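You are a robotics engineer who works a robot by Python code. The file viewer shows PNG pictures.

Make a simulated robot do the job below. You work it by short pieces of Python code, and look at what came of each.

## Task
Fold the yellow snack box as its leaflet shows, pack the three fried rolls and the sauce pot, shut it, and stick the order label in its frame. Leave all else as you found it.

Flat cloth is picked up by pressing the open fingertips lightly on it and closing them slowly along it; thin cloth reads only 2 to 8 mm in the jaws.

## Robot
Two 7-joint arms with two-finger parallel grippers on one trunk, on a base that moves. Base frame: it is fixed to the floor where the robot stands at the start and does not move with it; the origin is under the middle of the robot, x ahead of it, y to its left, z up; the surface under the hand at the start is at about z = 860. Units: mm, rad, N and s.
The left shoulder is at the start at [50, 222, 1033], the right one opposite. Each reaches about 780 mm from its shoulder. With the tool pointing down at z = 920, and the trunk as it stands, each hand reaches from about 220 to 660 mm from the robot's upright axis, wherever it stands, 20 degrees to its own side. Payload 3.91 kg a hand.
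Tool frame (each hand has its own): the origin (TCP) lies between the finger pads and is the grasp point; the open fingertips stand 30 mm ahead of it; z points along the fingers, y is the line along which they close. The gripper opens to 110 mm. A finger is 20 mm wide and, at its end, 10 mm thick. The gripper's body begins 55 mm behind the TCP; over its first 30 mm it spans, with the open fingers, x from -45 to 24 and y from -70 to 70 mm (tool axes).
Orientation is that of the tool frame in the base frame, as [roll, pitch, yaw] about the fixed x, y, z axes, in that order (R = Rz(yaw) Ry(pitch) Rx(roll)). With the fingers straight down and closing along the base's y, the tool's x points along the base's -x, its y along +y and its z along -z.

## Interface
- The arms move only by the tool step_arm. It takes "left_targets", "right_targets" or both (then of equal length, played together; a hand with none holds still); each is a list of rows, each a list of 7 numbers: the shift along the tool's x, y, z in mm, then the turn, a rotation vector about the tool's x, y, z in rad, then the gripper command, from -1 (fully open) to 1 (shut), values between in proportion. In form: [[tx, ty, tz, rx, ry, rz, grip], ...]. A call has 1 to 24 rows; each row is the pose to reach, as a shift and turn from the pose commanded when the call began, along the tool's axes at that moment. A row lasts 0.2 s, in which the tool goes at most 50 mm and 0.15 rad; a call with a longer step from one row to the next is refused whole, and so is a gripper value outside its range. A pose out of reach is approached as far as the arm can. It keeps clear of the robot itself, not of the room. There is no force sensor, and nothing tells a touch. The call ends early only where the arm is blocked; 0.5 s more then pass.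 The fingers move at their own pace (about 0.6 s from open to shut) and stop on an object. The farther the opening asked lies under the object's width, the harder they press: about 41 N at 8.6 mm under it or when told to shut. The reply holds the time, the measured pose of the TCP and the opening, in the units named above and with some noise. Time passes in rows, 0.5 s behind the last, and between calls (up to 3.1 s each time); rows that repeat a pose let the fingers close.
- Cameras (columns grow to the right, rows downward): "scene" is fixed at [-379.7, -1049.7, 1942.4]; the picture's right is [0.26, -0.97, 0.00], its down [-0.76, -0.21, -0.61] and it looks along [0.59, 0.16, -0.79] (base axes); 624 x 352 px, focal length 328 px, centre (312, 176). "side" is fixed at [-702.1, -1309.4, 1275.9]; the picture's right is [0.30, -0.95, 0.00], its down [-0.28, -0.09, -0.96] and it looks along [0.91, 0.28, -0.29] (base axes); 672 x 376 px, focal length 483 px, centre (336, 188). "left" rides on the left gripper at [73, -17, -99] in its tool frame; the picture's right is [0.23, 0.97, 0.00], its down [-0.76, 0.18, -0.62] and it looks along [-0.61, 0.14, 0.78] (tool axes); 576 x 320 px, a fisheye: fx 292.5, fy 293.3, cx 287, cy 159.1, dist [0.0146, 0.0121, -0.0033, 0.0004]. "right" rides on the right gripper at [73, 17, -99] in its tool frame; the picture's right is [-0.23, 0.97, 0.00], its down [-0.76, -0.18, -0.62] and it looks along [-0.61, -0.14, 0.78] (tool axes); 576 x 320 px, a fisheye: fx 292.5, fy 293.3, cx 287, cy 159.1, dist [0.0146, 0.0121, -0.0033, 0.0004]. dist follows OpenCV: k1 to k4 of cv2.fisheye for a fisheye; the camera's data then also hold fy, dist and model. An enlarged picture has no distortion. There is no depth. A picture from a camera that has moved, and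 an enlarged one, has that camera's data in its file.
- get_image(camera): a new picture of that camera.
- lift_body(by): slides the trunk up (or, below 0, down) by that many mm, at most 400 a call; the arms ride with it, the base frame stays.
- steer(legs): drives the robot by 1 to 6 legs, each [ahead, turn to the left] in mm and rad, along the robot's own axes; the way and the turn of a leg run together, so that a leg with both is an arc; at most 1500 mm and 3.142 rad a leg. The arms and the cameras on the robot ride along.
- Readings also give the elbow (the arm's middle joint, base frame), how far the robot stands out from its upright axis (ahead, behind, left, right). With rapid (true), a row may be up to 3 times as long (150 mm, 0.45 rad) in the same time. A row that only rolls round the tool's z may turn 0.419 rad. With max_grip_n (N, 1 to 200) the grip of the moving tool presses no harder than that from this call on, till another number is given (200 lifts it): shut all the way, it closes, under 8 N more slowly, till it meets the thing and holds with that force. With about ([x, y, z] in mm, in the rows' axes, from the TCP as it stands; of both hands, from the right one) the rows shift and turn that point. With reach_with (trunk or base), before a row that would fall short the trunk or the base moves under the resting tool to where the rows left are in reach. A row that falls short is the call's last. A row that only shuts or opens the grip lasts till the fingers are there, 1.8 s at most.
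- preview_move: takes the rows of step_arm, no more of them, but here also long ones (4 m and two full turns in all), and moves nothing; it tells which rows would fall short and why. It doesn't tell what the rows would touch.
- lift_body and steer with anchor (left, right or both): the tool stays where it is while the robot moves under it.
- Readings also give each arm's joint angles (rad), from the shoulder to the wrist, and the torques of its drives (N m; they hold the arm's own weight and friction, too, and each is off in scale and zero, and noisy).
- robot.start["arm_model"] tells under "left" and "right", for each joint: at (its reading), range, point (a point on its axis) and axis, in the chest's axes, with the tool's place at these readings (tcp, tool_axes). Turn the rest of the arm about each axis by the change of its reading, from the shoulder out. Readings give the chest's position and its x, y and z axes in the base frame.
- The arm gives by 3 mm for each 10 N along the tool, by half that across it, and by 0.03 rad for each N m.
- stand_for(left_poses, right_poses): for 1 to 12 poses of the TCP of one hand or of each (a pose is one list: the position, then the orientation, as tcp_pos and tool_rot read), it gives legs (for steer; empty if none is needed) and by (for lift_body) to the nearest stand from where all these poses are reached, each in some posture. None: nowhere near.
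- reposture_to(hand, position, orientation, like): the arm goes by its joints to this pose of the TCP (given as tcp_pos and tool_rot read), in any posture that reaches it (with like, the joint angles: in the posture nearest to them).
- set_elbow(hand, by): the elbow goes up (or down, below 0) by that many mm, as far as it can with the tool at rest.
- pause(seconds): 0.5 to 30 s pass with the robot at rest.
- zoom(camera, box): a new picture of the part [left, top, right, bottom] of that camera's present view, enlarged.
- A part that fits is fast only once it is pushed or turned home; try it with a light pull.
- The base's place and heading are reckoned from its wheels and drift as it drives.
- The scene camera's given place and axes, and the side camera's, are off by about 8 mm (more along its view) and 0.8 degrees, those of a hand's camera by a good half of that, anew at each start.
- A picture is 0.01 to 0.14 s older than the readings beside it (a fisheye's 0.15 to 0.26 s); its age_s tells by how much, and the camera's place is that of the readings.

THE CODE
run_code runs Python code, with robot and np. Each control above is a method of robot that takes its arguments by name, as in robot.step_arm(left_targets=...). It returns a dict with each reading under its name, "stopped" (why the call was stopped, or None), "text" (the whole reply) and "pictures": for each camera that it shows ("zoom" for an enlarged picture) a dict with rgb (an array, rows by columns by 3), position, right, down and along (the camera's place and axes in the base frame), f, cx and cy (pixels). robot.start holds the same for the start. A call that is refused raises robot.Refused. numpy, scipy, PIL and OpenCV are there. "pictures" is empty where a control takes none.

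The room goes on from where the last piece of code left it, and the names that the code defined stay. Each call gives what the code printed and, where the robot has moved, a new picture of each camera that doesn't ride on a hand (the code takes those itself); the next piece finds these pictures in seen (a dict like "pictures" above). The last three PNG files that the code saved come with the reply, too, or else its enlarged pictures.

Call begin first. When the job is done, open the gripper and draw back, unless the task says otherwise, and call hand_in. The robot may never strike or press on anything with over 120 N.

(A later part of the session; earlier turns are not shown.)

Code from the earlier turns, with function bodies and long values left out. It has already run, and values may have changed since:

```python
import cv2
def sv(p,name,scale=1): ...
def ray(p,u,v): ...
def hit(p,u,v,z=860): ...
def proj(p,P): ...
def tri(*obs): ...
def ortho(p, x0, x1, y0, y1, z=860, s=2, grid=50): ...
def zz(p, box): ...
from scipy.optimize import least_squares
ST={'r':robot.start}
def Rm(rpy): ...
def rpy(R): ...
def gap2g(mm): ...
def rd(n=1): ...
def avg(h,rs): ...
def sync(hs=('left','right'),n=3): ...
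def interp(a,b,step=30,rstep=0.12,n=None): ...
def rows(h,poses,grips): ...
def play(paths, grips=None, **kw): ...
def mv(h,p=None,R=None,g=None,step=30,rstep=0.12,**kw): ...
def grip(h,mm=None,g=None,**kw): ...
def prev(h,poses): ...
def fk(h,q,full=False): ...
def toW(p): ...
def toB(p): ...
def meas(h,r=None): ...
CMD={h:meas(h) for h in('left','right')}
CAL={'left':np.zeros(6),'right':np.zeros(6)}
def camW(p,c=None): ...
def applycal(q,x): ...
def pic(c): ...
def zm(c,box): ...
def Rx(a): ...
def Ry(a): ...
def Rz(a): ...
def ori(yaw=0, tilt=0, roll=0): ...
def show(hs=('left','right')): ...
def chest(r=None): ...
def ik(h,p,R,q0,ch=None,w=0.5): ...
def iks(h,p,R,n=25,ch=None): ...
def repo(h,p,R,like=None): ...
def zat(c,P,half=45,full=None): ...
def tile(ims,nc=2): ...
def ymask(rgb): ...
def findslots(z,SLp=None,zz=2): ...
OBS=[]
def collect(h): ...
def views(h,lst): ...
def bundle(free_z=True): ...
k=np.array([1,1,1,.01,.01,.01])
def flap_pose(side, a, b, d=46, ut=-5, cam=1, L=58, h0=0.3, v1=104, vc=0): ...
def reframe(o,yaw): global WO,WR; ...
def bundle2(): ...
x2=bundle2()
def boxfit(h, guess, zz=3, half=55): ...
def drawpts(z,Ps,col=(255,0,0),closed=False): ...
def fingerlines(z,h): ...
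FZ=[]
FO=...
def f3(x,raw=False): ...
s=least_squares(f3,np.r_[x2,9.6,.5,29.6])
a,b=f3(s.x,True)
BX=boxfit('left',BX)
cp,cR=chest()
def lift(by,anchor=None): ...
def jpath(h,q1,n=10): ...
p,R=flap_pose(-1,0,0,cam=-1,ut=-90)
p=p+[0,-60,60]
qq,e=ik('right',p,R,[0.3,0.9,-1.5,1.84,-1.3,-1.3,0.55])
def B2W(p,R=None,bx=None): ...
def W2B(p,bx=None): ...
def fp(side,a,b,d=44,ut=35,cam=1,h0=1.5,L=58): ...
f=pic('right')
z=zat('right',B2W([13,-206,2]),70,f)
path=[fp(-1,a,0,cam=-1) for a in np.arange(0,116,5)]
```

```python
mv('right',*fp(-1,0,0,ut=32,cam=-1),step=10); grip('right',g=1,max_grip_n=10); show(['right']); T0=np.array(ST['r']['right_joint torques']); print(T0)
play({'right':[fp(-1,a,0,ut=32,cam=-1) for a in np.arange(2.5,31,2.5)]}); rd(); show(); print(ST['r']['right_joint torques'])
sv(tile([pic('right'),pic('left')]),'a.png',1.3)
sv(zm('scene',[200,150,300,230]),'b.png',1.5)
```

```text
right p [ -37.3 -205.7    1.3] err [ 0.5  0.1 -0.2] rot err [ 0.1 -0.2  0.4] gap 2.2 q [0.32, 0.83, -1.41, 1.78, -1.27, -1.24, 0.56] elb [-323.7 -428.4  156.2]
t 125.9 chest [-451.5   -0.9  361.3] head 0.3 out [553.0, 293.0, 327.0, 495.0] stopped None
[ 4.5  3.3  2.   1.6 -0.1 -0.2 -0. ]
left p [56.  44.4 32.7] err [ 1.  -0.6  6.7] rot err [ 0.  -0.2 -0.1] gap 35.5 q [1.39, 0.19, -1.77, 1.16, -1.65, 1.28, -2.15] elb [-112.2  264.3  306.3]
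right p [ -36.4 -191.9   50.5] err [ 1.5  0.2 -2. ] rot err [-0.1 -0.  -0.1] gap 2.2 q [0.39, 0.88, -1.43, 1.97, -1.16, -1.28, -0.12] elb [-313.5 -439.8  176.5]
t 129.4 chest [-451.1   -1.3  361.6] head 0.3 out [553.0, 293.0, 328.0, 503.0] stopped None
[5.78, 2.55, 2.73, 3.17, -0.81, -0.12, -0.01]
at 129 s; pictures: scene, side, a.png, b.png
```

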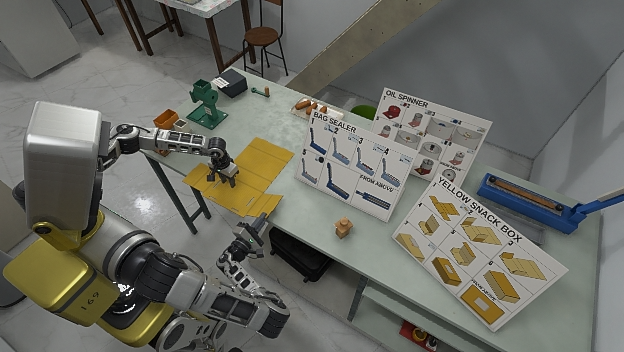

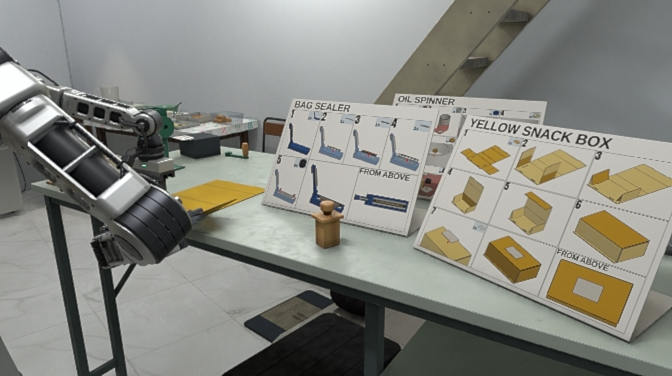

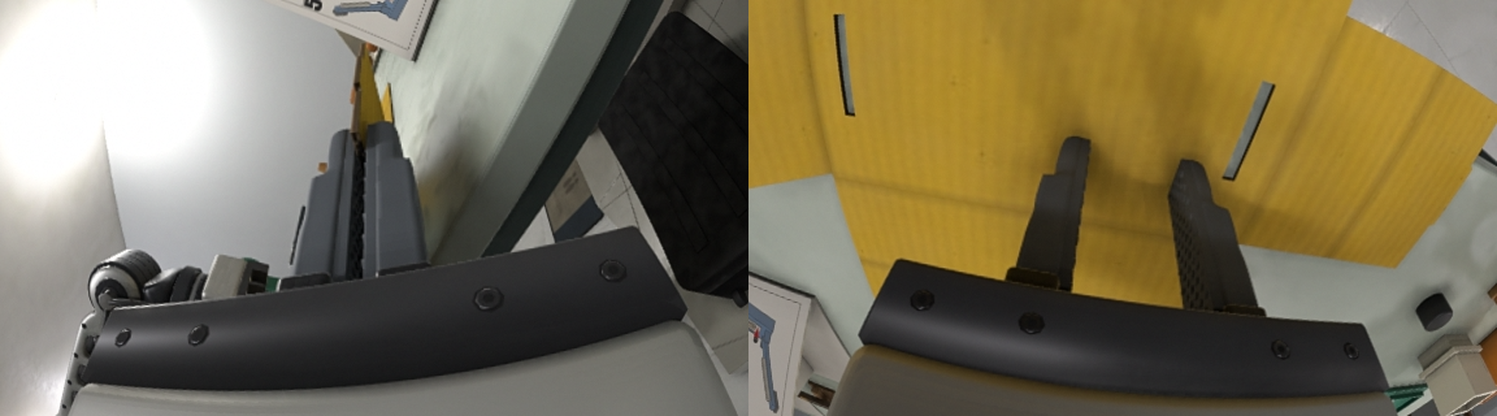

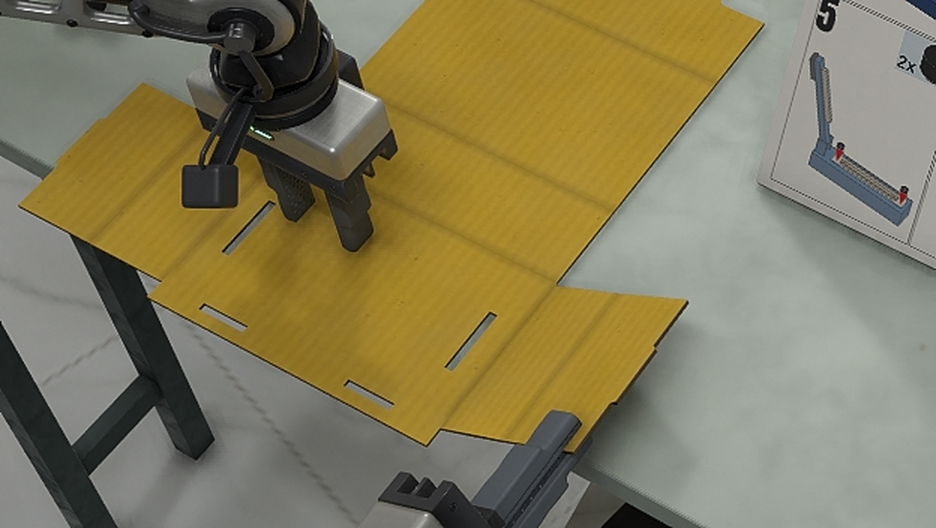

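```python
play({'right':[fp(-1,a,0,ut=32,cam=-1) for a in np.arange(34,71,4)]}); show(['right']); print(ST['r']['right_joint torques'])
play({'right':[fp(-1,a,0,ut=32,cam=-1) for a in np.arange(74,115,4)]}); rd(); show(); print(ST['r']['right_joint torques'])
i1=zm('scene',[200,150,300,230]); i0=pic('right')
grip('right',100); rd()
i2=zm('scene',[200,150,300,230])
sv(tile([i0,pic('right'),i1,i2]),'a.png',1.3)
```

```text
right p [ -37.6 -138.7   94.6] err [ 0.8 -0.  -2.7] rot err [-0.1 -0.3  0.2] gap 2.2 q [0.51, 0.78, -1.5, 2.1, -1.04, -1.4, -1.04] elb [-281.  -414.7  166.3]
t 131.7 chest [-450.3   -1.1  361.2] head 0.3 out [553.0, 293.0, 328.0, 476.0] stopped None
[5.98, 1.2, 2.11, 3.44, -0.67, 0.22, 0.1]
left p [55.9 44.7 32.8] err [ 0.9 -0.3  6.8] rot err [ 0.  -0.1 -0.4] gap 35.5 q [1.39, 0.19, -1.77, 1.17, -1.65, 1.28, -2.16] elb [-112.2  264.3  306.3]
right p [-38.9 -63.8  93.2] err [ 0.3 -1.6 -1.5] rot err [-0.3  0.  -0. ] gap 2.2 q [0.61, 0.51, -1.62, 1.98, -0.98, -1.55, -1.89] elb [-244.  -349.8  139.6]
t 134.9 chest [-450.1   -1.3  361.2] head 0.3 out [553.0, 293.0, 328.0, 407.0] stopped None
[7.49, -2.07, 2.97, 3.88, -1.13, 0.4, -0.02]
at 136 s; pictures: scene, side, a.png
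```

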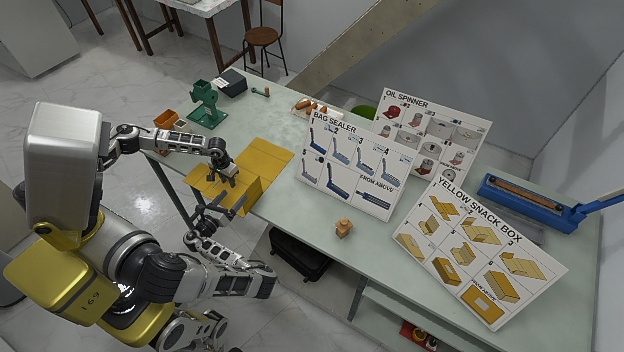

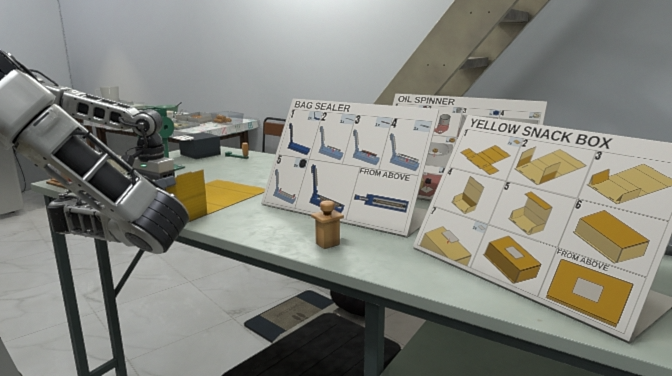

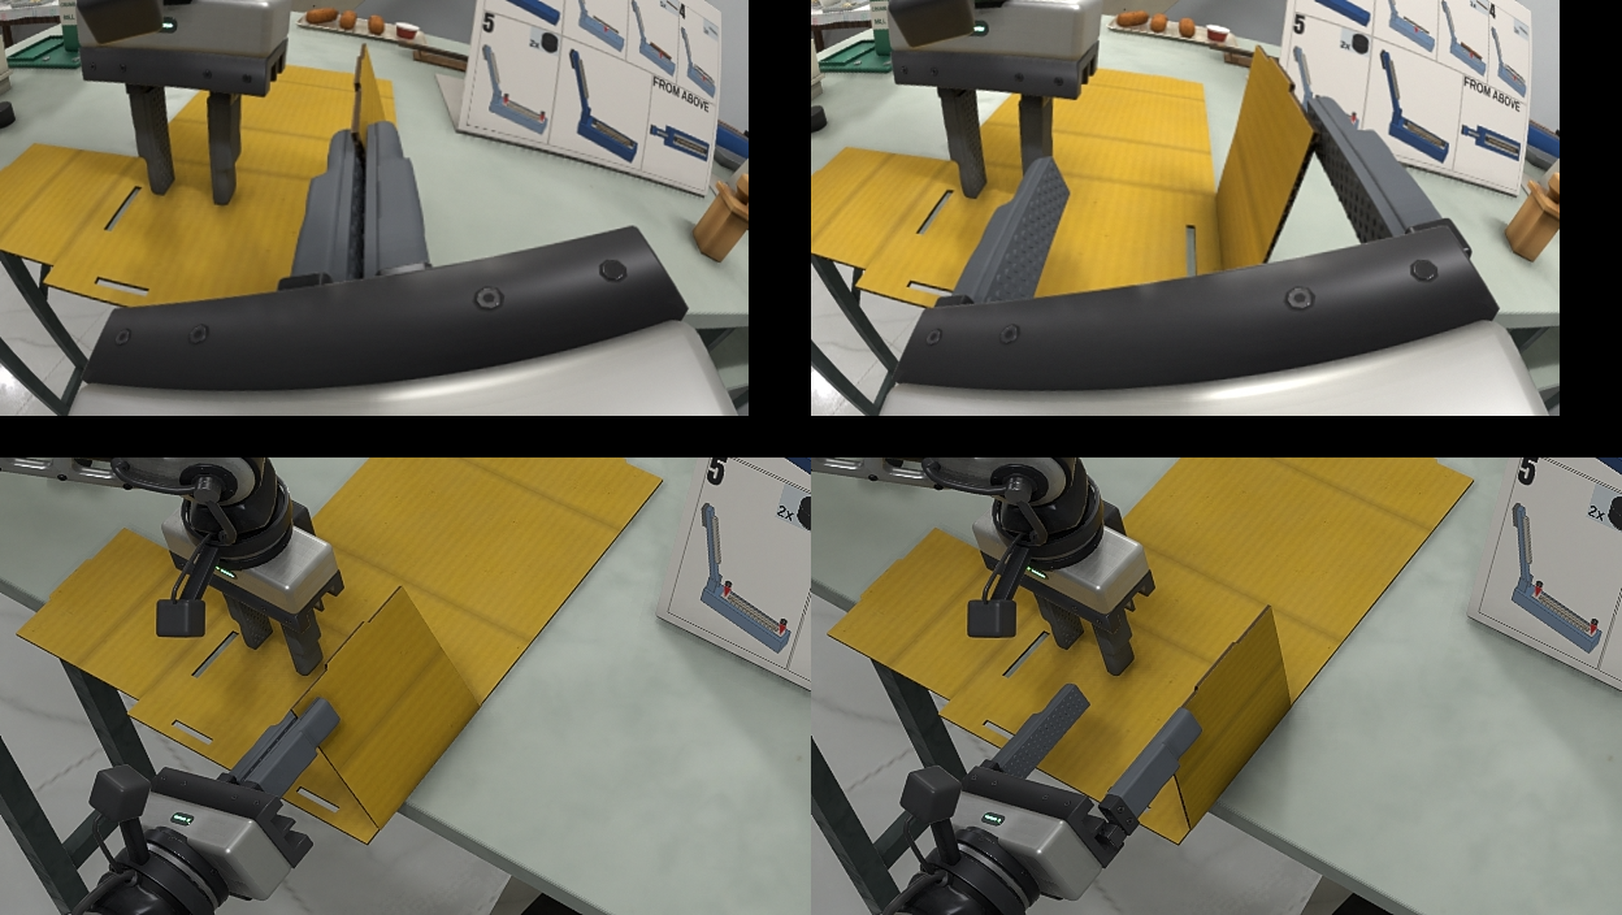

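```python
def planeview(p,O,A,Bv,a0,a1,b0,b1,s=4,grid=10):
    # image right = +A coordinate, image up = +B coordinate
    As=np.arange(a0,a1,1/s); Bs=np.arange(b1,b0,-1/s); X,Y=np.meshgrid(As,Bs)
    P=np.array(O,float)+X.reshape(-1,1)*np.array(A)+Y.reshape(-1,1)*np.array(Bv)
    uv=proj(p,P).astype(np.float32); im=cv2.remap(np.ascontiguousarray(p['rgb']),uv[:,0].reshape(X.shape),uv[:,1].reshape(X.shape),cv2.INTER_CUBIC)
    if grid:
        ov=im.copy(); ga=np.arange(np.ceil(a0/grid)*grid,a1,grid); gb=np.arange(np.ceil(b0/grid)*grid,b1,grid)
        for a in ga: c=int(round((a-a0)*s)); cv2.line(ov,(c,0),(c,im.shape[0]),(0,0,255),1)
        for b in gb: r=int(round((b1-b)*s)); cv2.line(ov,(0,r),(im.shape[1],r),(0,0,255),1)
        im=cv2.addWeighted(ov,0.3,im,0.7,0)
        for a in ga: cv2.putText(im,str(int(a)),(int((a-a0)*s)+2,12),0,0.4,(255,0,0),1)
        for b in gb: cv2.putText(im,str(int(b)),(2,int((b1-b)*s)-2),0,0.4,(255,0,0),1)
    return im
def front(p,a0,a1,b0=-15,b1=130,u=13,s=4,grid=10):
    # horizontal coordinate = -v of the box (to the right)
    return planeview(p,B2W([u,0,0]),Rz(BX[2])@[0,-1,0],[0,0,1],a0,a1,b0,b1,s,grid)
play({'right':[fp(-1,a,0,ut=32,cam=-1) for a in np.arange(110,74,-5)]})
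mv('right',*B2W([-95,-125,75],ori(0,90,180))); rd(); show(['right'])
f=pic('right'); sv(tile([f,front(f,30,190)]),'a.png',1.3)
```

```text
STOP None | time: 139.4
left_tcp_pos: [296.9, -511.5, 892.7]
left_tool_rot: [-3.142, 0.002, 2.873]
left_finger_gap: 35.5
left_joint angles: [1.391, 0.192, -1.773, 1.164, -1.646, 1.283, -2.161]
left_joint torques: [7.36, 0.35, 1.73, 0.2, -0.11, -0.22, 0.17]
left_elbow: [191.6, -255.7, 1166.3]
right_tcp_pos: [80.2, -628.3, 937.5]
right_tool_rot: [-1.478, -1.545, -1.912]
right_finger_gap: 100.1
right_joint angles: [0.375, 0.745, -1.665, 2.157, -1.253, -1.585, -1.37]
right_joint torques: [3.34, 1.38, 1.62, 3.12, -0.72, -0.15, -0.09]
right_elbow: [-173.7, -853.9, 1008.5]
right hand out of reach, approached as 
Traceback (most recent call last):
  File "code28", line 19, in <module>
    mv('right',*B2W([-95,-125,75],ori(0,90,180))); rd(); show(['right'])
    ~~^^^^^^^^^^^^^^^^^^^^^^^^^^^^^^^^^^^^^^^^^^^
  File "code8", line 50, in mv
    return play({h:interp(CMD[h],(p,R),step,rstep)},{} if g is None else {h:g},**kw)
  File "code8", line 46, in play
    raise RuntimeError('stopped')
RuntimeError: stopped
at 139 s; pictures: scene, side
```

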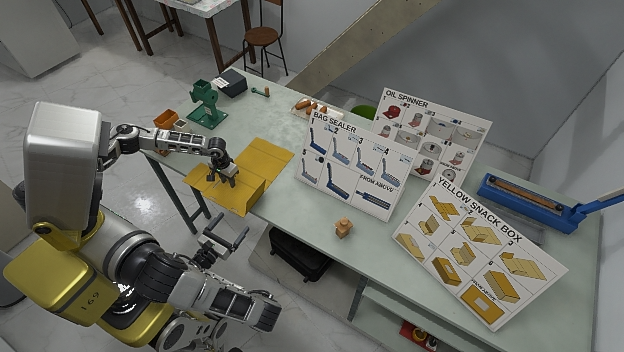

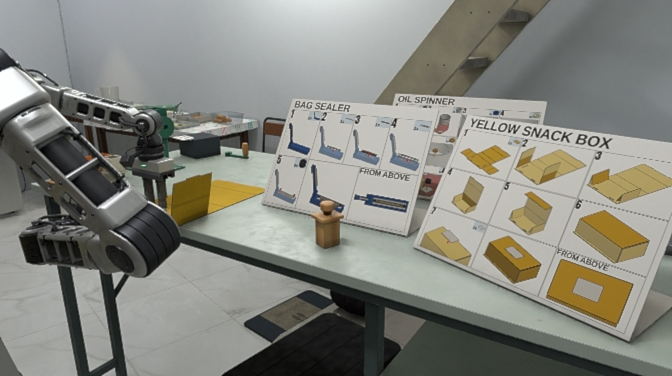

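```python
print(ST['r']['text'][-900:]); show()
f=pic('right'); sv(tile([f,front(f,30,190)]),'a.png',1.3)
```

```text
[1.391, 0.192, -1.773, 1.164, -1.646, 1.283, -2.161]
left_joint torques: [7.36, 0.35, 1.73, 0.2, -0.11, -0.22, 0.17]
left_elbow: [191.6, -255.7, 1166.3]
right_tcp_pos: [80.2, -628.3, 937.5]
right_tool_rot: [-1.478, -1.545, -1.912]
right_finger_gap: 100.1
right_joint angles: [0.375, 0.745, -1.665, 2.157, -1.253, -1.585, -1.37]
right_joint torques: [3.34, 1.38, 1.62, 3.12, -0.72, -0.15, -0.09]
right_elbow: [-173.7, -853.9, 1008.5]
right hand out of reach, approached as far as the arm can: row 4 (row 4: the arm would meet the robot's body; short by 12.0 mm and 0.035 rad)
right joints allow a turn about the tool's z of: [1.047, -1.745]
trunk travel left (down, up): [-464.0, 19.0]
robot x, y, heading: [-202.3, -426.0, -0.245]
stands out: [552.0, 293.0, 328.0, 470.0]
chest position: [-203.8, -424.1, 1221.7]
chest axes: [[0.9693, -0.2461, 0.0011], [0.2461, 0.9693, 0.0], [-0.0011, 0.0003, 1.0]]
left p [55.9 44.6 32.7] err [ 0.9 -0.4  6.7] rot err [ 0.  -0.1 -0.3] gap 35.5 q [1.39, 0.19, -1.77, 1.16, -1.65, 1.28, -2.16] elb [-112.2  264.3  306.3]
right p [-123.  -124.5   77.5] err [0. 0. 0.] rot err [0. 0. 0.] gap 100.1 q [0.38, 0.74, -1.67, 2.16, -1.25, -1.58, -1.37] elb [-309.6 -408.3  148.5]
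t 139.4 chest [-450.3   -1.   361.7] head 0.3 out [552.0, 293.0, 328.0, 470.0] stopped None
at 139 s; pictures: a.png
```

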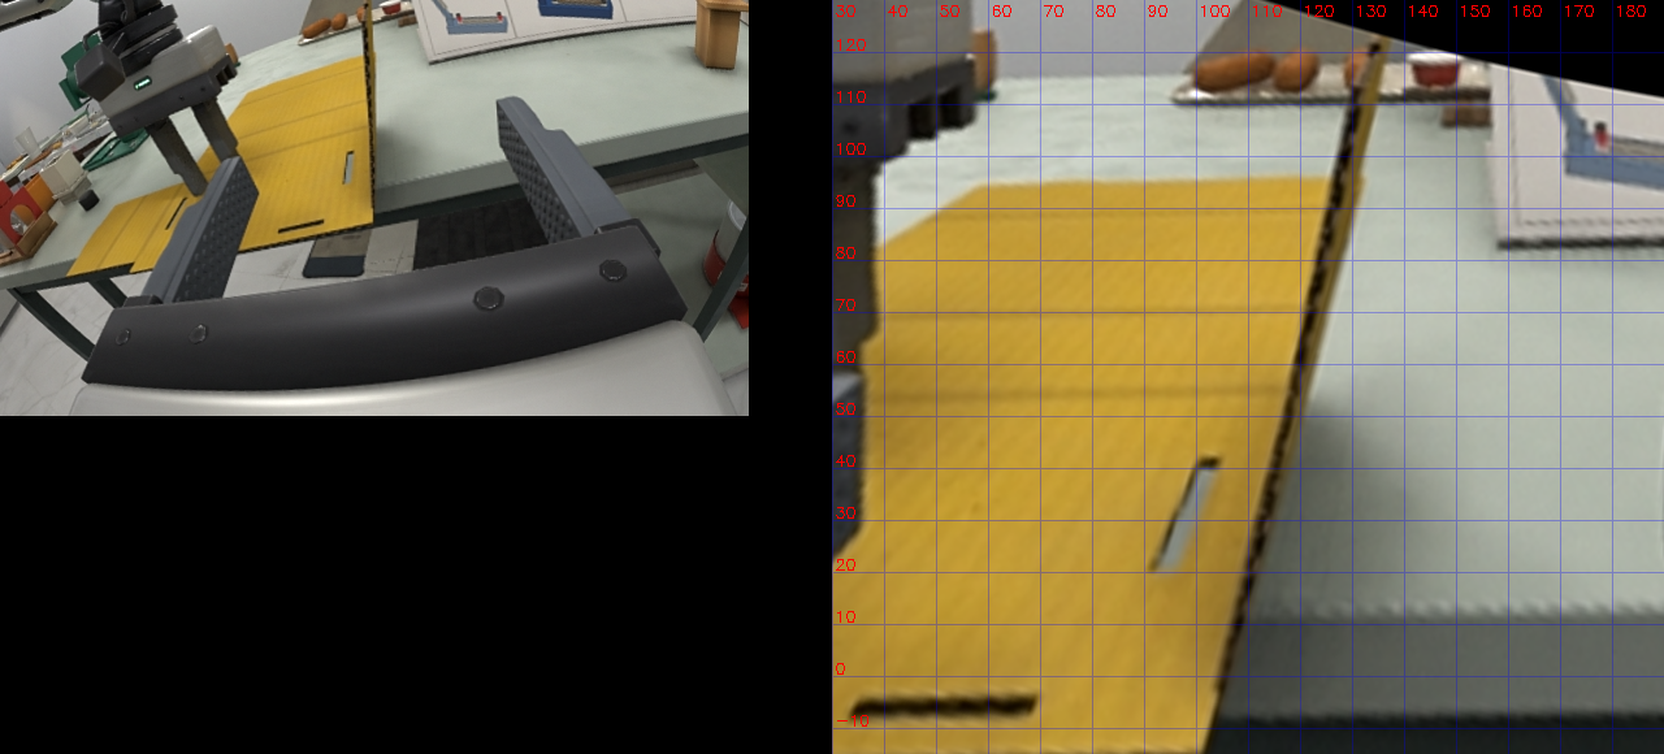

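```python
def drive(legs,**kw):
    r=robot.steer(legs=legs,**kw); ST['r']=r
    if r['stopped']: print(r['text'])
    for h in CMD: CMD[h]=meas(h)
    return r
mv('right',[-120,-268,90],flap_pose(-1,0,0,cam=-1)[1],g=gap2g(24))
mv('left',[55,45,60],step=10); mv('left',[30,45,190]); mv('left',[-120,260,260],g=gap2g(24))
drive([[-40,0]]); show()
QT=[1.95,1.23,-1.63,2.23,-1.29,1.73,-2.12]; QH=[0.23,1.19,-1.52,2.14,-1.34,-1.41,0.6]
def swap(h,to):
    s=1 if h=='left' else -1; cp,cR=chest()
    if to=='top': p,R,q=np.array([cp[0]+330,s*260,260]),ori(0,0),QT
    else: p,R,q=np.array([cp[0]+330,s*268,70]),flap_pose(s,0,0,cam=-1)[1],QH
    qq,e=ik(h,p,R,q); assert e<1; repo(h,p,R,like=qq)
swap('left','level'); swap('right','top'); show()
mv('right',[-70,0,200],ori(0,0),g=-1); rd()
BX=boxfit('right',BX); sv(pic('right'),'a.png',2)
```

```text
left p [-158.2  259.7  260.8] err [0. 0. 0.] rot err [0. 0. 0.] gap 23.8 q [1.84, 1.19, -1.53, 2.21, -1.32, 1.74, -2.12] elb [-321.   491.9  401.5]
right p [-159.8 -270.1   87.5] err [0. 0. 0.] rot err [0. 0. 0.] gap 25.1 q [0.29, 1.25, -1.56, 2.24, -1.31, -1.41, 0.57] elb [-398.  -500.   255.9]
t 149.1 chest [-489.7   -0.8  362.6] head -0.1 out [380.0, 293.0, 552.0, 560.0] stopped None
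left p [-158.5  266.3   70.1] err [ 0.1 -0.3 -0.1] rot err [ 0.1 -0.   0. ] gap 23.8 q [0.21, 1.2, -1.46, 2.17, -1.33, -1.35, 0.57] elb [-414.8  492.6  238.5]
right p [-157.9 -260.5  260.3] err [0. 0. 0.] rot err [0. 0. 0.] gap 25.1 q [1.87, 1.23, -1.56, 2.23, -1.32, 1.74, -2.1] elb [-316.1 -492.2  397.3]
t 158.5 chest [-488.6   -0.9  361.9] head -0.1 out [374.0, 293.0, 556.0, 557.0] stopped None
box [-40.92, -0.18, 0.37] slots [0, 1, 2, 3] res [-0.1 -0.4 -0.1  0.4  0.1 -0.3  0.1  0.3]
at 161 s; pictures: scene, side, a.png
```

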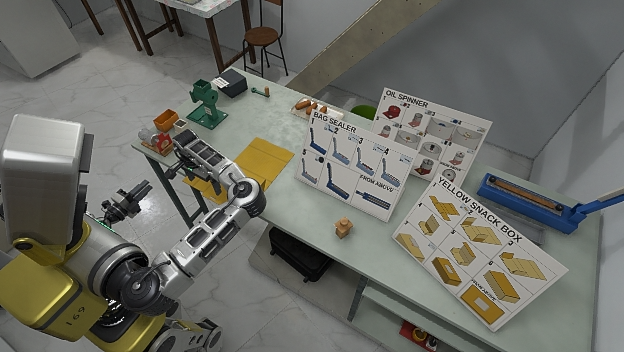

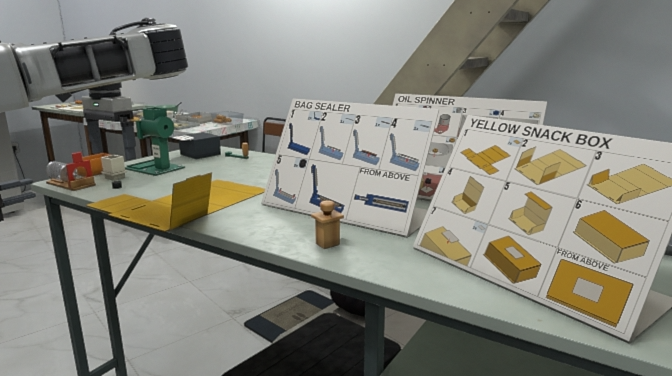

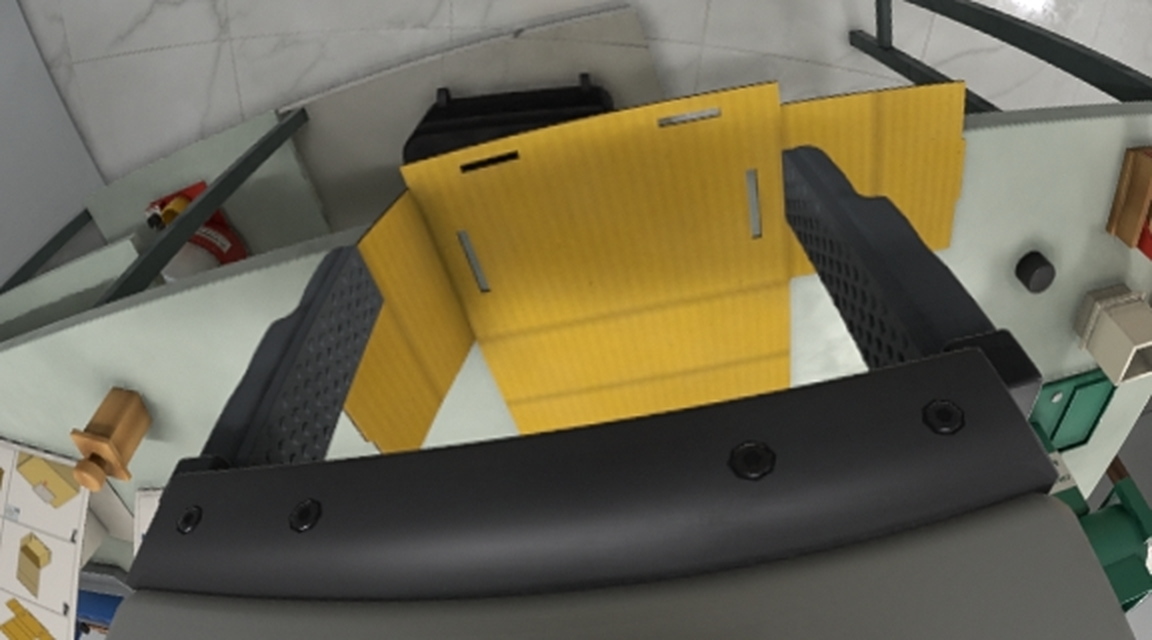

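```python
mv('right',[45,-42,180],g=gap2g(36)); mv('right',[45,-42,40],step=20); mv('right',[45,-42,26],step=3)
mv('left',*fp(1,0,0,ut=-5,cam=-1)); rd(); show()
f=pic('left'); z=zat('left',B2W([13,206,2]),70,f); drawpts(z,[B2W(a) for a in([13,150,1.5],[13,220,1.5],[41,220,1.5])],(0,0,255)); sv(tile([f,fingerlines(z,'left')]),'a.png',1.3)
print(prev('left',[fp(1,a,0,ut=32,cam=-1) for a in np.arange(0,127,6)]))
```

```text
left p [-79.3 206.1   0.5] err [-2.1  0.5 -1. ] rot err [ 0.2 -0.1  0.3] gap 23.8 q [0.32, 0.81, -1.4, 1.77, -1.26, -1.23, 0.53] elb [-372.2  423.4  153.5]
right p [ 43.8 -40.1  32.2] err [-1.2  1.9  6.2] rot err [-0.  -0.1  0.1] gap 35.9 q [1.38, 0.15, -1.76, 1.01, -1.62, 1.29, -2.25] elb [-146.9 -245.9  301.6]
t 168.4 chest [-490.2   -2.5  361.7] head -0.1 out [579.0, 293.0, 490.0, 316.0] stopped None
every row is in reach
at 168 s; pictures: scene, side, a.png
```

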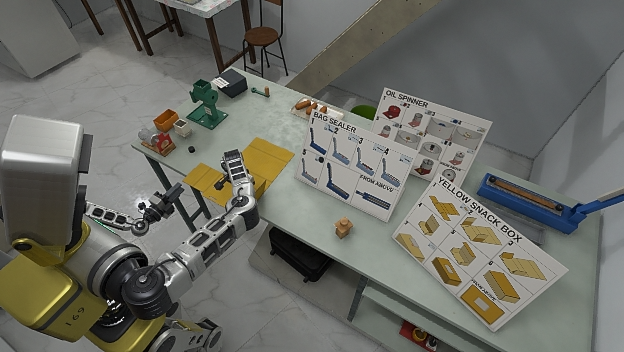

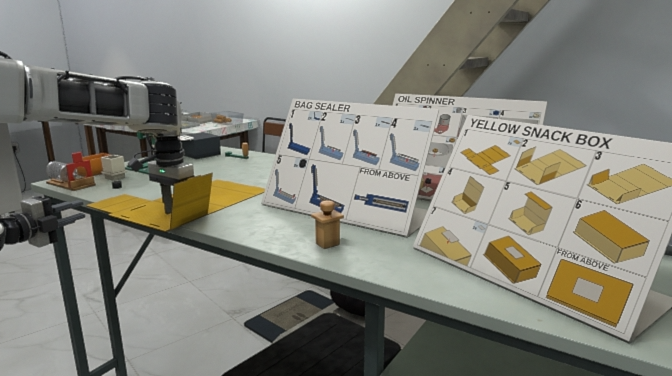

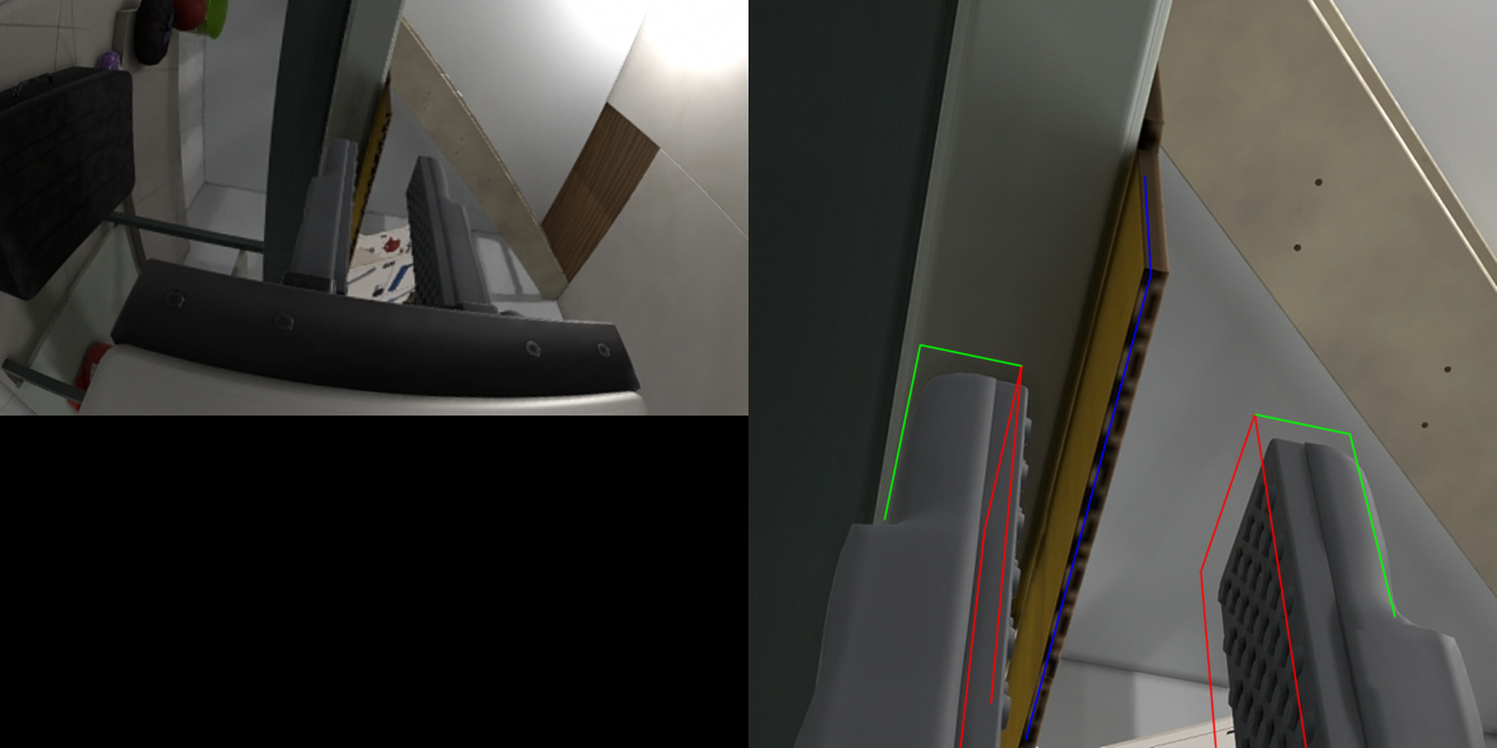

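```python
mv('left',*fp(1,0,0,ut=33,cam=-1),step=10); grip('left',g=1,max_grip_n=10); show(['left'])
play({'left':[fp(1,a,0,ut=33,cam=-1) for a in np.arange(3,61,3)]}); show(['left'])
play({'left':[fp(1,a,0,ut=33,cam=-1) for a in np.arange(63,124,4)]}); rd(); show()
i0=pic('left')
play({'left':[fp(1,a,0,ut=33,cam=-1) for a in np.arange(119,86,-4)]})
grip('left',40); mv('left',*fp(1,87,0,ut=-5,cam=-1),step=15); mv('left',*B2W([-90,110,70],ori(0,90,180))); rd()
f=pic('left'); sv(tile([i0,f,front(f,-170,-10)]),'a.png',1.3); show()
```

```text
left p [-40.3 206.6   2.7] err [-1.1  0.7  1.2] rot err [ 0.  -0.   0.1] gap 1.9 q [0.4, 0.77, -1.39, 1.69, -1.21, -1.16, 0.55] elb [-353.8  414.1  154.1]
t 171.3 chest [-490.1   -2.5  361.8] head -0.1 out [579.0, 293.0, 482.0, 316.0] stopped None
left p [-40.8 155.3  91.5] err [-1.9  0.4  1.7] rot err [-0.2  0.1  0.1] gap 2.5 q [0.56, 0.77, -1.46, 1.99, -0.97, -1.29, -0.8] elb [-321.7  415.6  173.5]
t 175.7 chest [-490.5   -1.2  365.3] head -0.1 out [580.0, 293.0, 477.0, 316.0] stopped None
left p [-40.8  50.5  87.7] err [-2.6  2.2  0.7] rot err [ 0.2 -0.2  0.4] gap 2.4 q [0.74, 0.42, -1.67, 1.83, -0.87, -1.53, -1.97] elb [-255.8  329.1  156.9]
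right p [ 44.  -39.6  32.2] err [-1.   2.4  6.2] rot err [-0.   0.1  0.3] gap 35.9 q [1.38, 0.14, -1.76, 1.0, -1.62, 1.29, -2.26] elb [-144.3 -242.3  304.1]
t 179.8 chest [-490.5   -0.8  364.8] head -0.1 out [580.0, 293.0, 382.0, 314.0] stopped None
left p [-132.4  110.1   71. ] err [-0.8  0.9  1. ] rot err [-0.2 -0.1 -0.1] gap 40.4 q [0.49, 0.65, -1.69, 2.06, -1.15, -1.58, -1.38] elb [-330.4  389.6  141.5]
right p [ 44.1 -39.5  32.2] err [-0.9  2.5  6.2] rot err [-0.1 -0.   0.1] gap 35.8 q [1.38, 0.14, -1.75, 1.0, -1.62, 1.29, -2.25] elb [-144.3 -242.3  304.1]
t 185.8 chest [-490.    -2.7  363.9] head -0.1 out [580.0, 293.0, 448.0, 314.0] stopped None
at 186 s; pictures: scene, side, a.png
```

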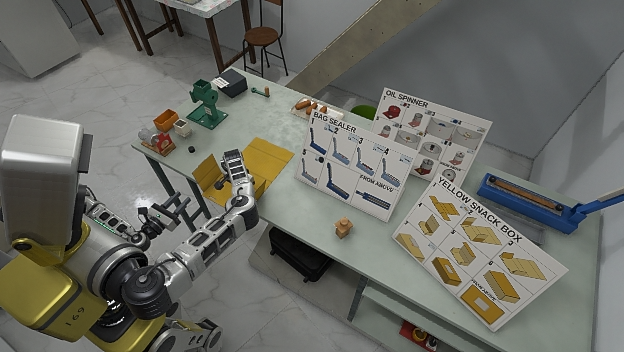

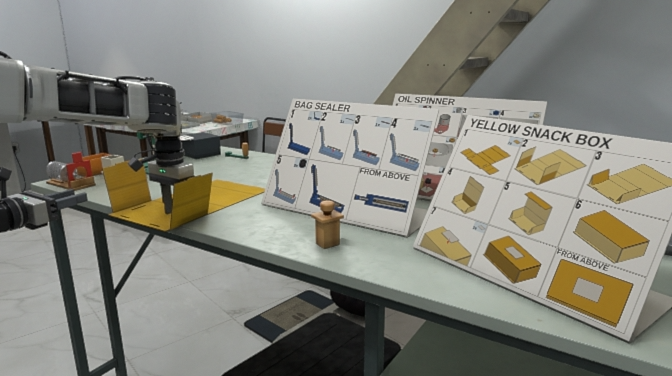

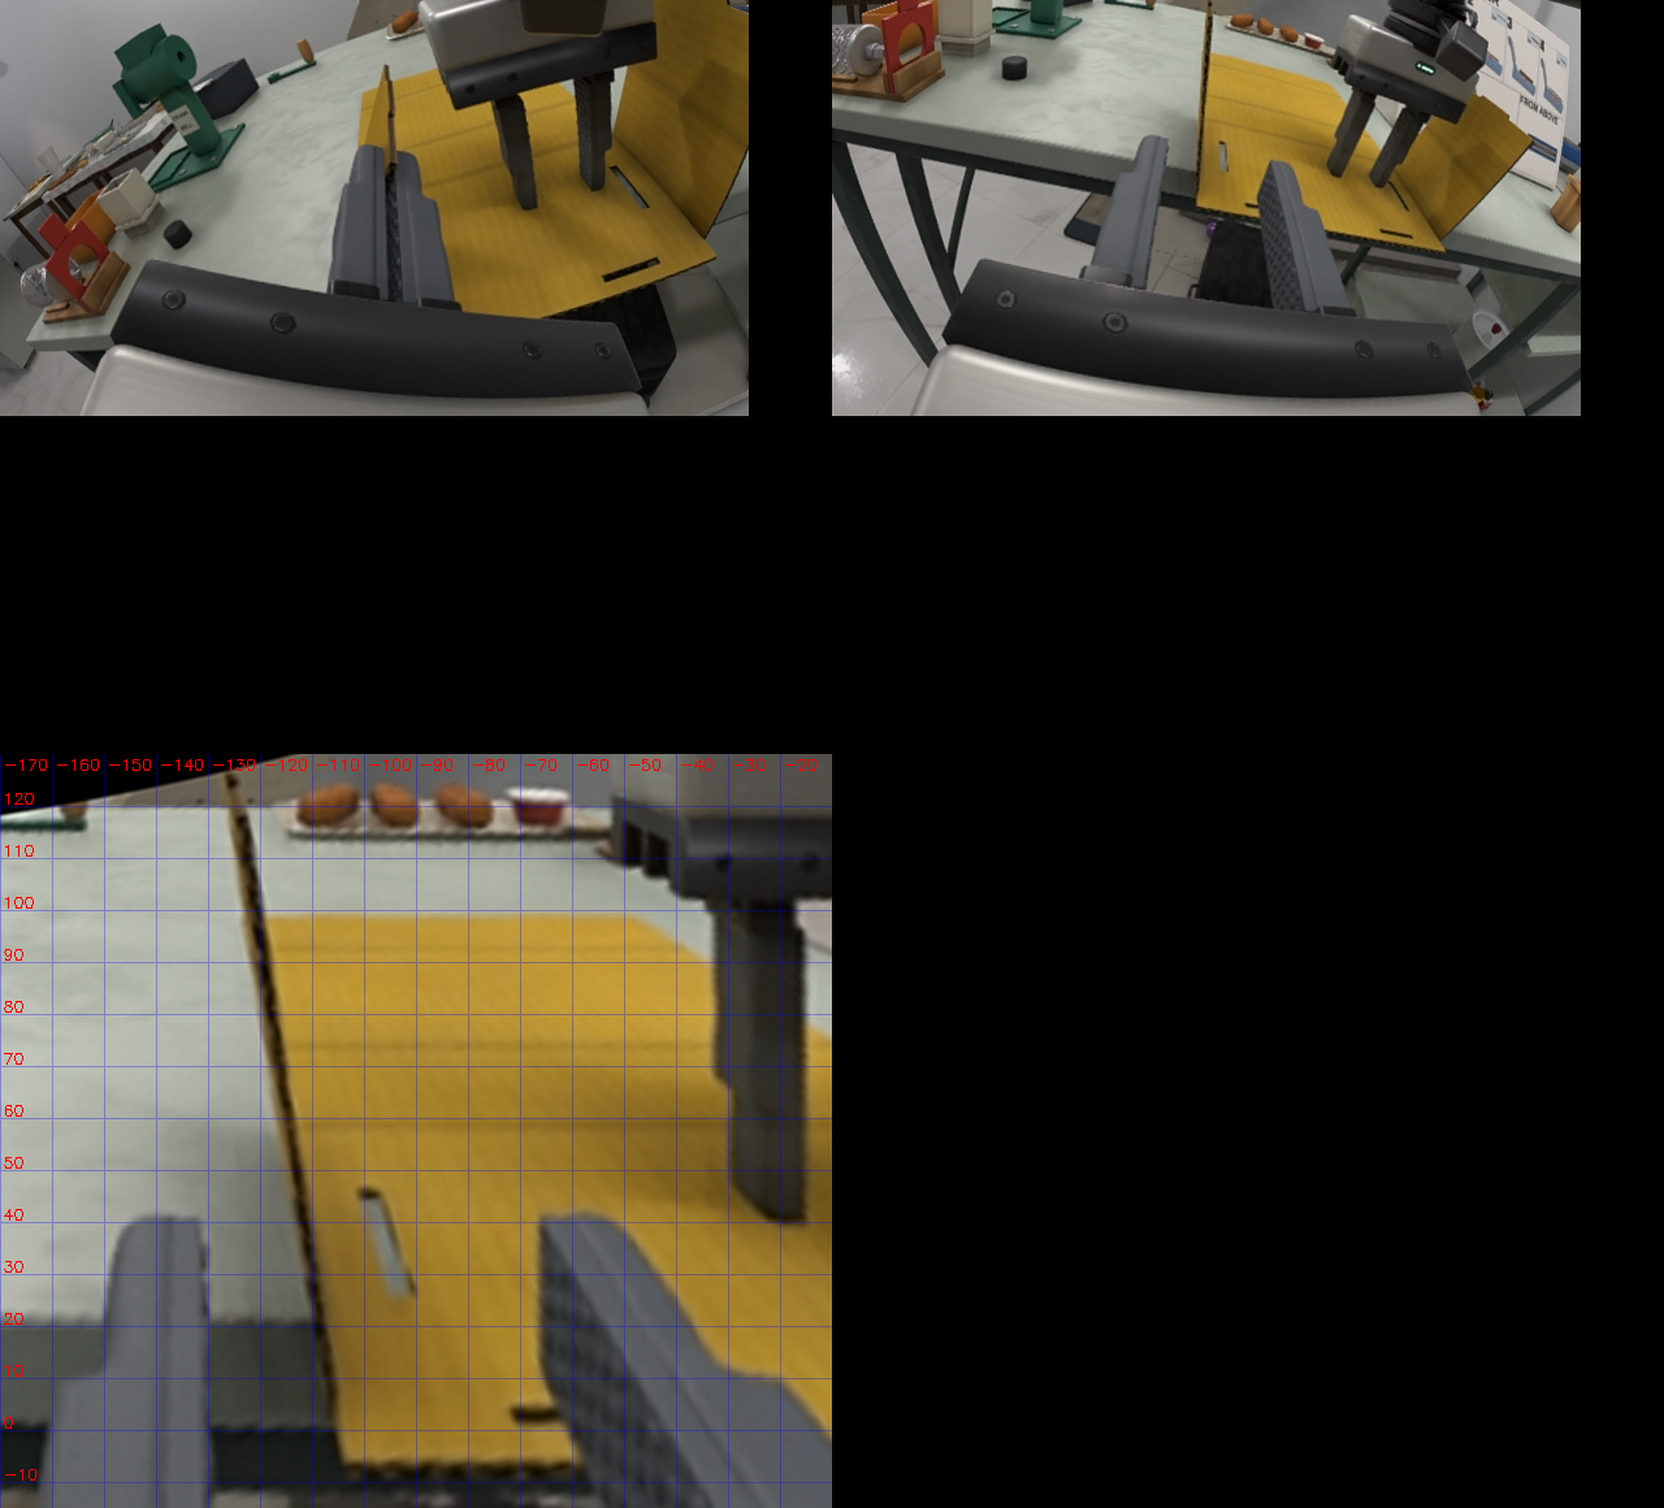

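```python
z=zm('side',[95,150,235,240]); z2=zat('left',B2W([13,90,10]),80)
drawpts(z2,[B2W(a) for a in([0,0,3],[0,104,3],[130,104,3])],(0,0,255)); drawpts(z2,[[0,0,0],[0,200,0]],(255,0,255)); fingerlines(z2,'left')
sv(z,'a.png',2); sv(z2,'b.png',1.5); print(ST['r']['right_joint torques'])
```

```text
[7.34, -0.32, 0.77, -0.2, 0.01, -0.18, -0.02]
at 186 s; pictures: a.png, b.png
```

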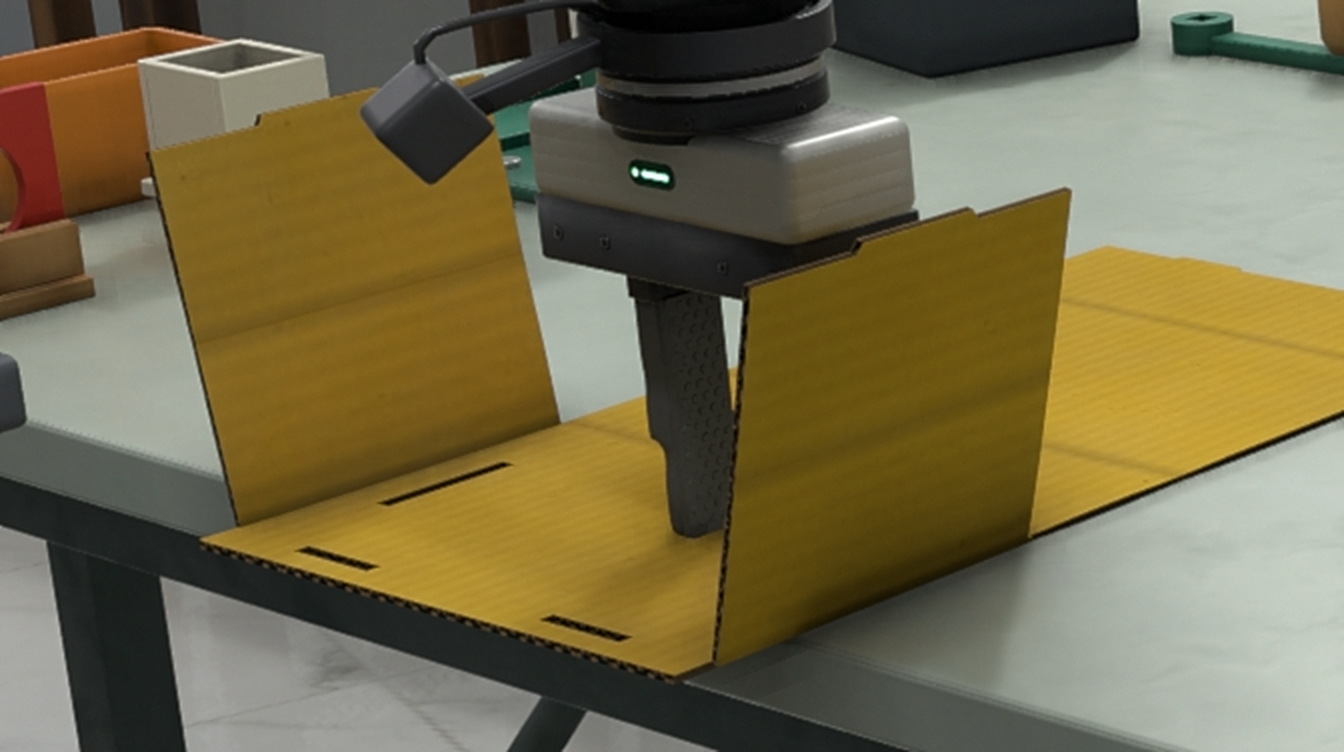

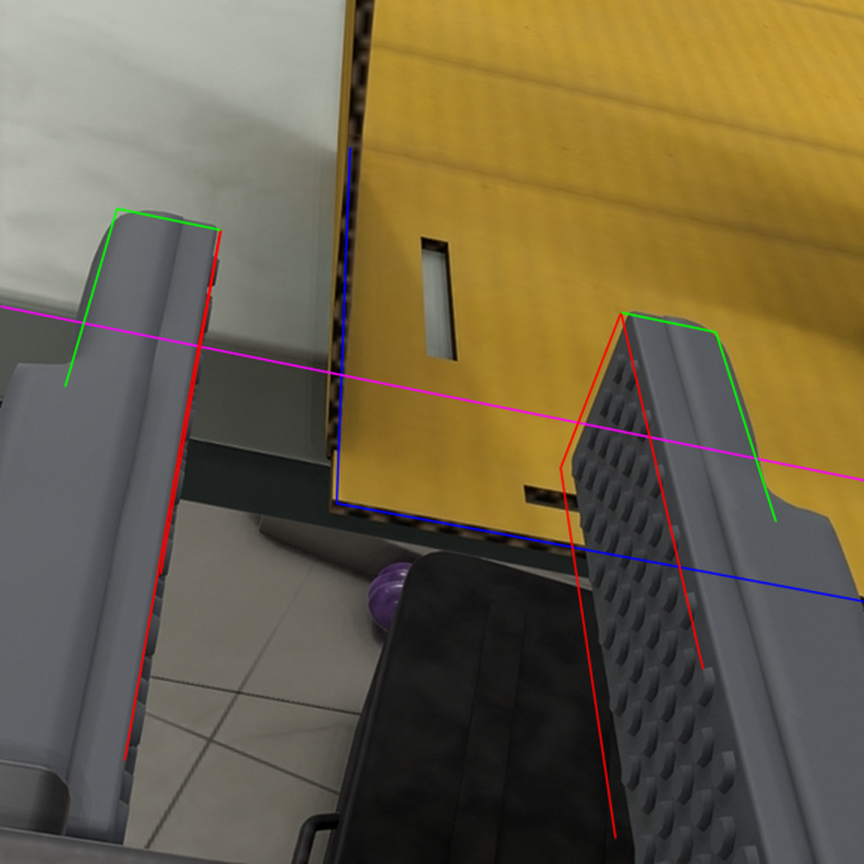

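```python
def rollto(h,deg,p=None,rstep=0.25):
    p0,R0=CMD[h]; n=int(np.ceil(abs(np.radians(deg))/0.12)); p=p0 if p is None else np.array(p,float)
    path=[(p0+(p-p0)*i/n,R0@Rz(deg*i/n)) for i in range(1,n+1)]
    return path
def playc(h,path,chunk=12,**kw):
    for i in range(0,len(path),chunk): play({h:path[i:i+chunk]},**kw)
mv('left',B2W([-70,150,95]),g=gap2g(30))
pth=rollto('left',-180); print(prev('left',pth[3::4]+[pth[-1]]))
print(np.round(pth[-1][1],2),np.round(fp(1,80,0,cam=1)[1],2))
pth2=pth[3::7]+[fp(1,80,0,ut=-5,cam=1)]+[fp(1,82,b,ut=33,cam=1) for b in range(0,151,10)]
print(prev('left',pth2))
```

```text
every row is in reach
[[-0. -0.  1.]
 [-0.  1.  0.]
 [-1. -0. -0.]] [[ 0.  -0.   1. ]
 [-0.2  1.   0. ]
 [-1.  -0.2  0. ]]
left hand would fall short: row 5, 6, 7 (row 5: joint 3, 6, 7 at its end (1 is at the shoulder); short by 5.0 mm and 0.75 rad; another posture of the arm reaches the last pose; with reach_with the robot looks for a place from which the rows are in reach)
at 187 s; pictures: scene, side
```

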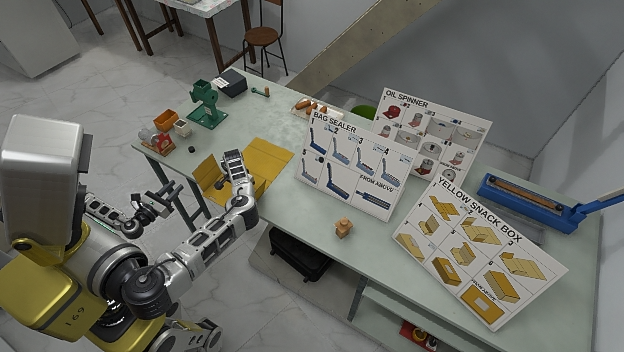

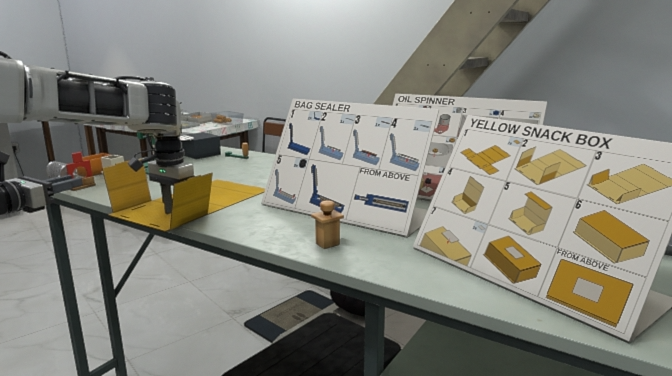

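```python
playc('left',pth); mv('left',*fp(1,80.3,0,ut=-2,cam=1)); rd(); show()
def sidemodel(z,side,a,b,col=(0,0,255),u=13):
    ar=np.radians(a);ph=np.radians(a+b); H1=np.array([u,side*104,1.5]); H2=H1+58*np.array([0,side*np.cos(ar),np.sin(ar)]); T=H2+58.5*np.array([0,side*np.cos(ph),np.sin(ph)])
    pts=[H1+(H2-H1)*t for t in np.linspace(0,1,6)]+[H2+(T-H2)*t for t in np.linspace(0,1,6)]
    return drawpts(z,[B2W(x) for x in pts],col)
f=pic('left'); z=zat('left',B2W([13,122,105]),70,f); sv(tile([f,fingerlines(sidemodel(z,1,80.3,0),'left')]),'a.png',1.3)
print(prev('left',[fp(1,82,b,ut=33,cam=1) for b in range(0,151,10)]))
```

```text
left p [-75.1 121.6 102.7] err [-1.4  0.8  0.7] rot err [ 0.2 -0.1  0.2] gap 29.9 q [0.29, 0.66, -1.23, 2.08, -1.1, -1.25, 1.77] elb [-369.   389.8  125.8]
right p [ 44.1 -39.4  32.2] err [-0.9  2.6  6.2] rot err [0.  0.1 0.1] gap 35.8 q [1.38, 0.14, -1.76, 0.99, -1.62, 1.29, -2.25] elb [-144.3 -242.3  304.1]
t 194.4 chest [-489.4   -3.   363.4] head -0.1 out [580.0, 293.0, 456.0, 314.0] stopped None
every row is in reach
at 194 s; pictures: scene, side, a.png
```

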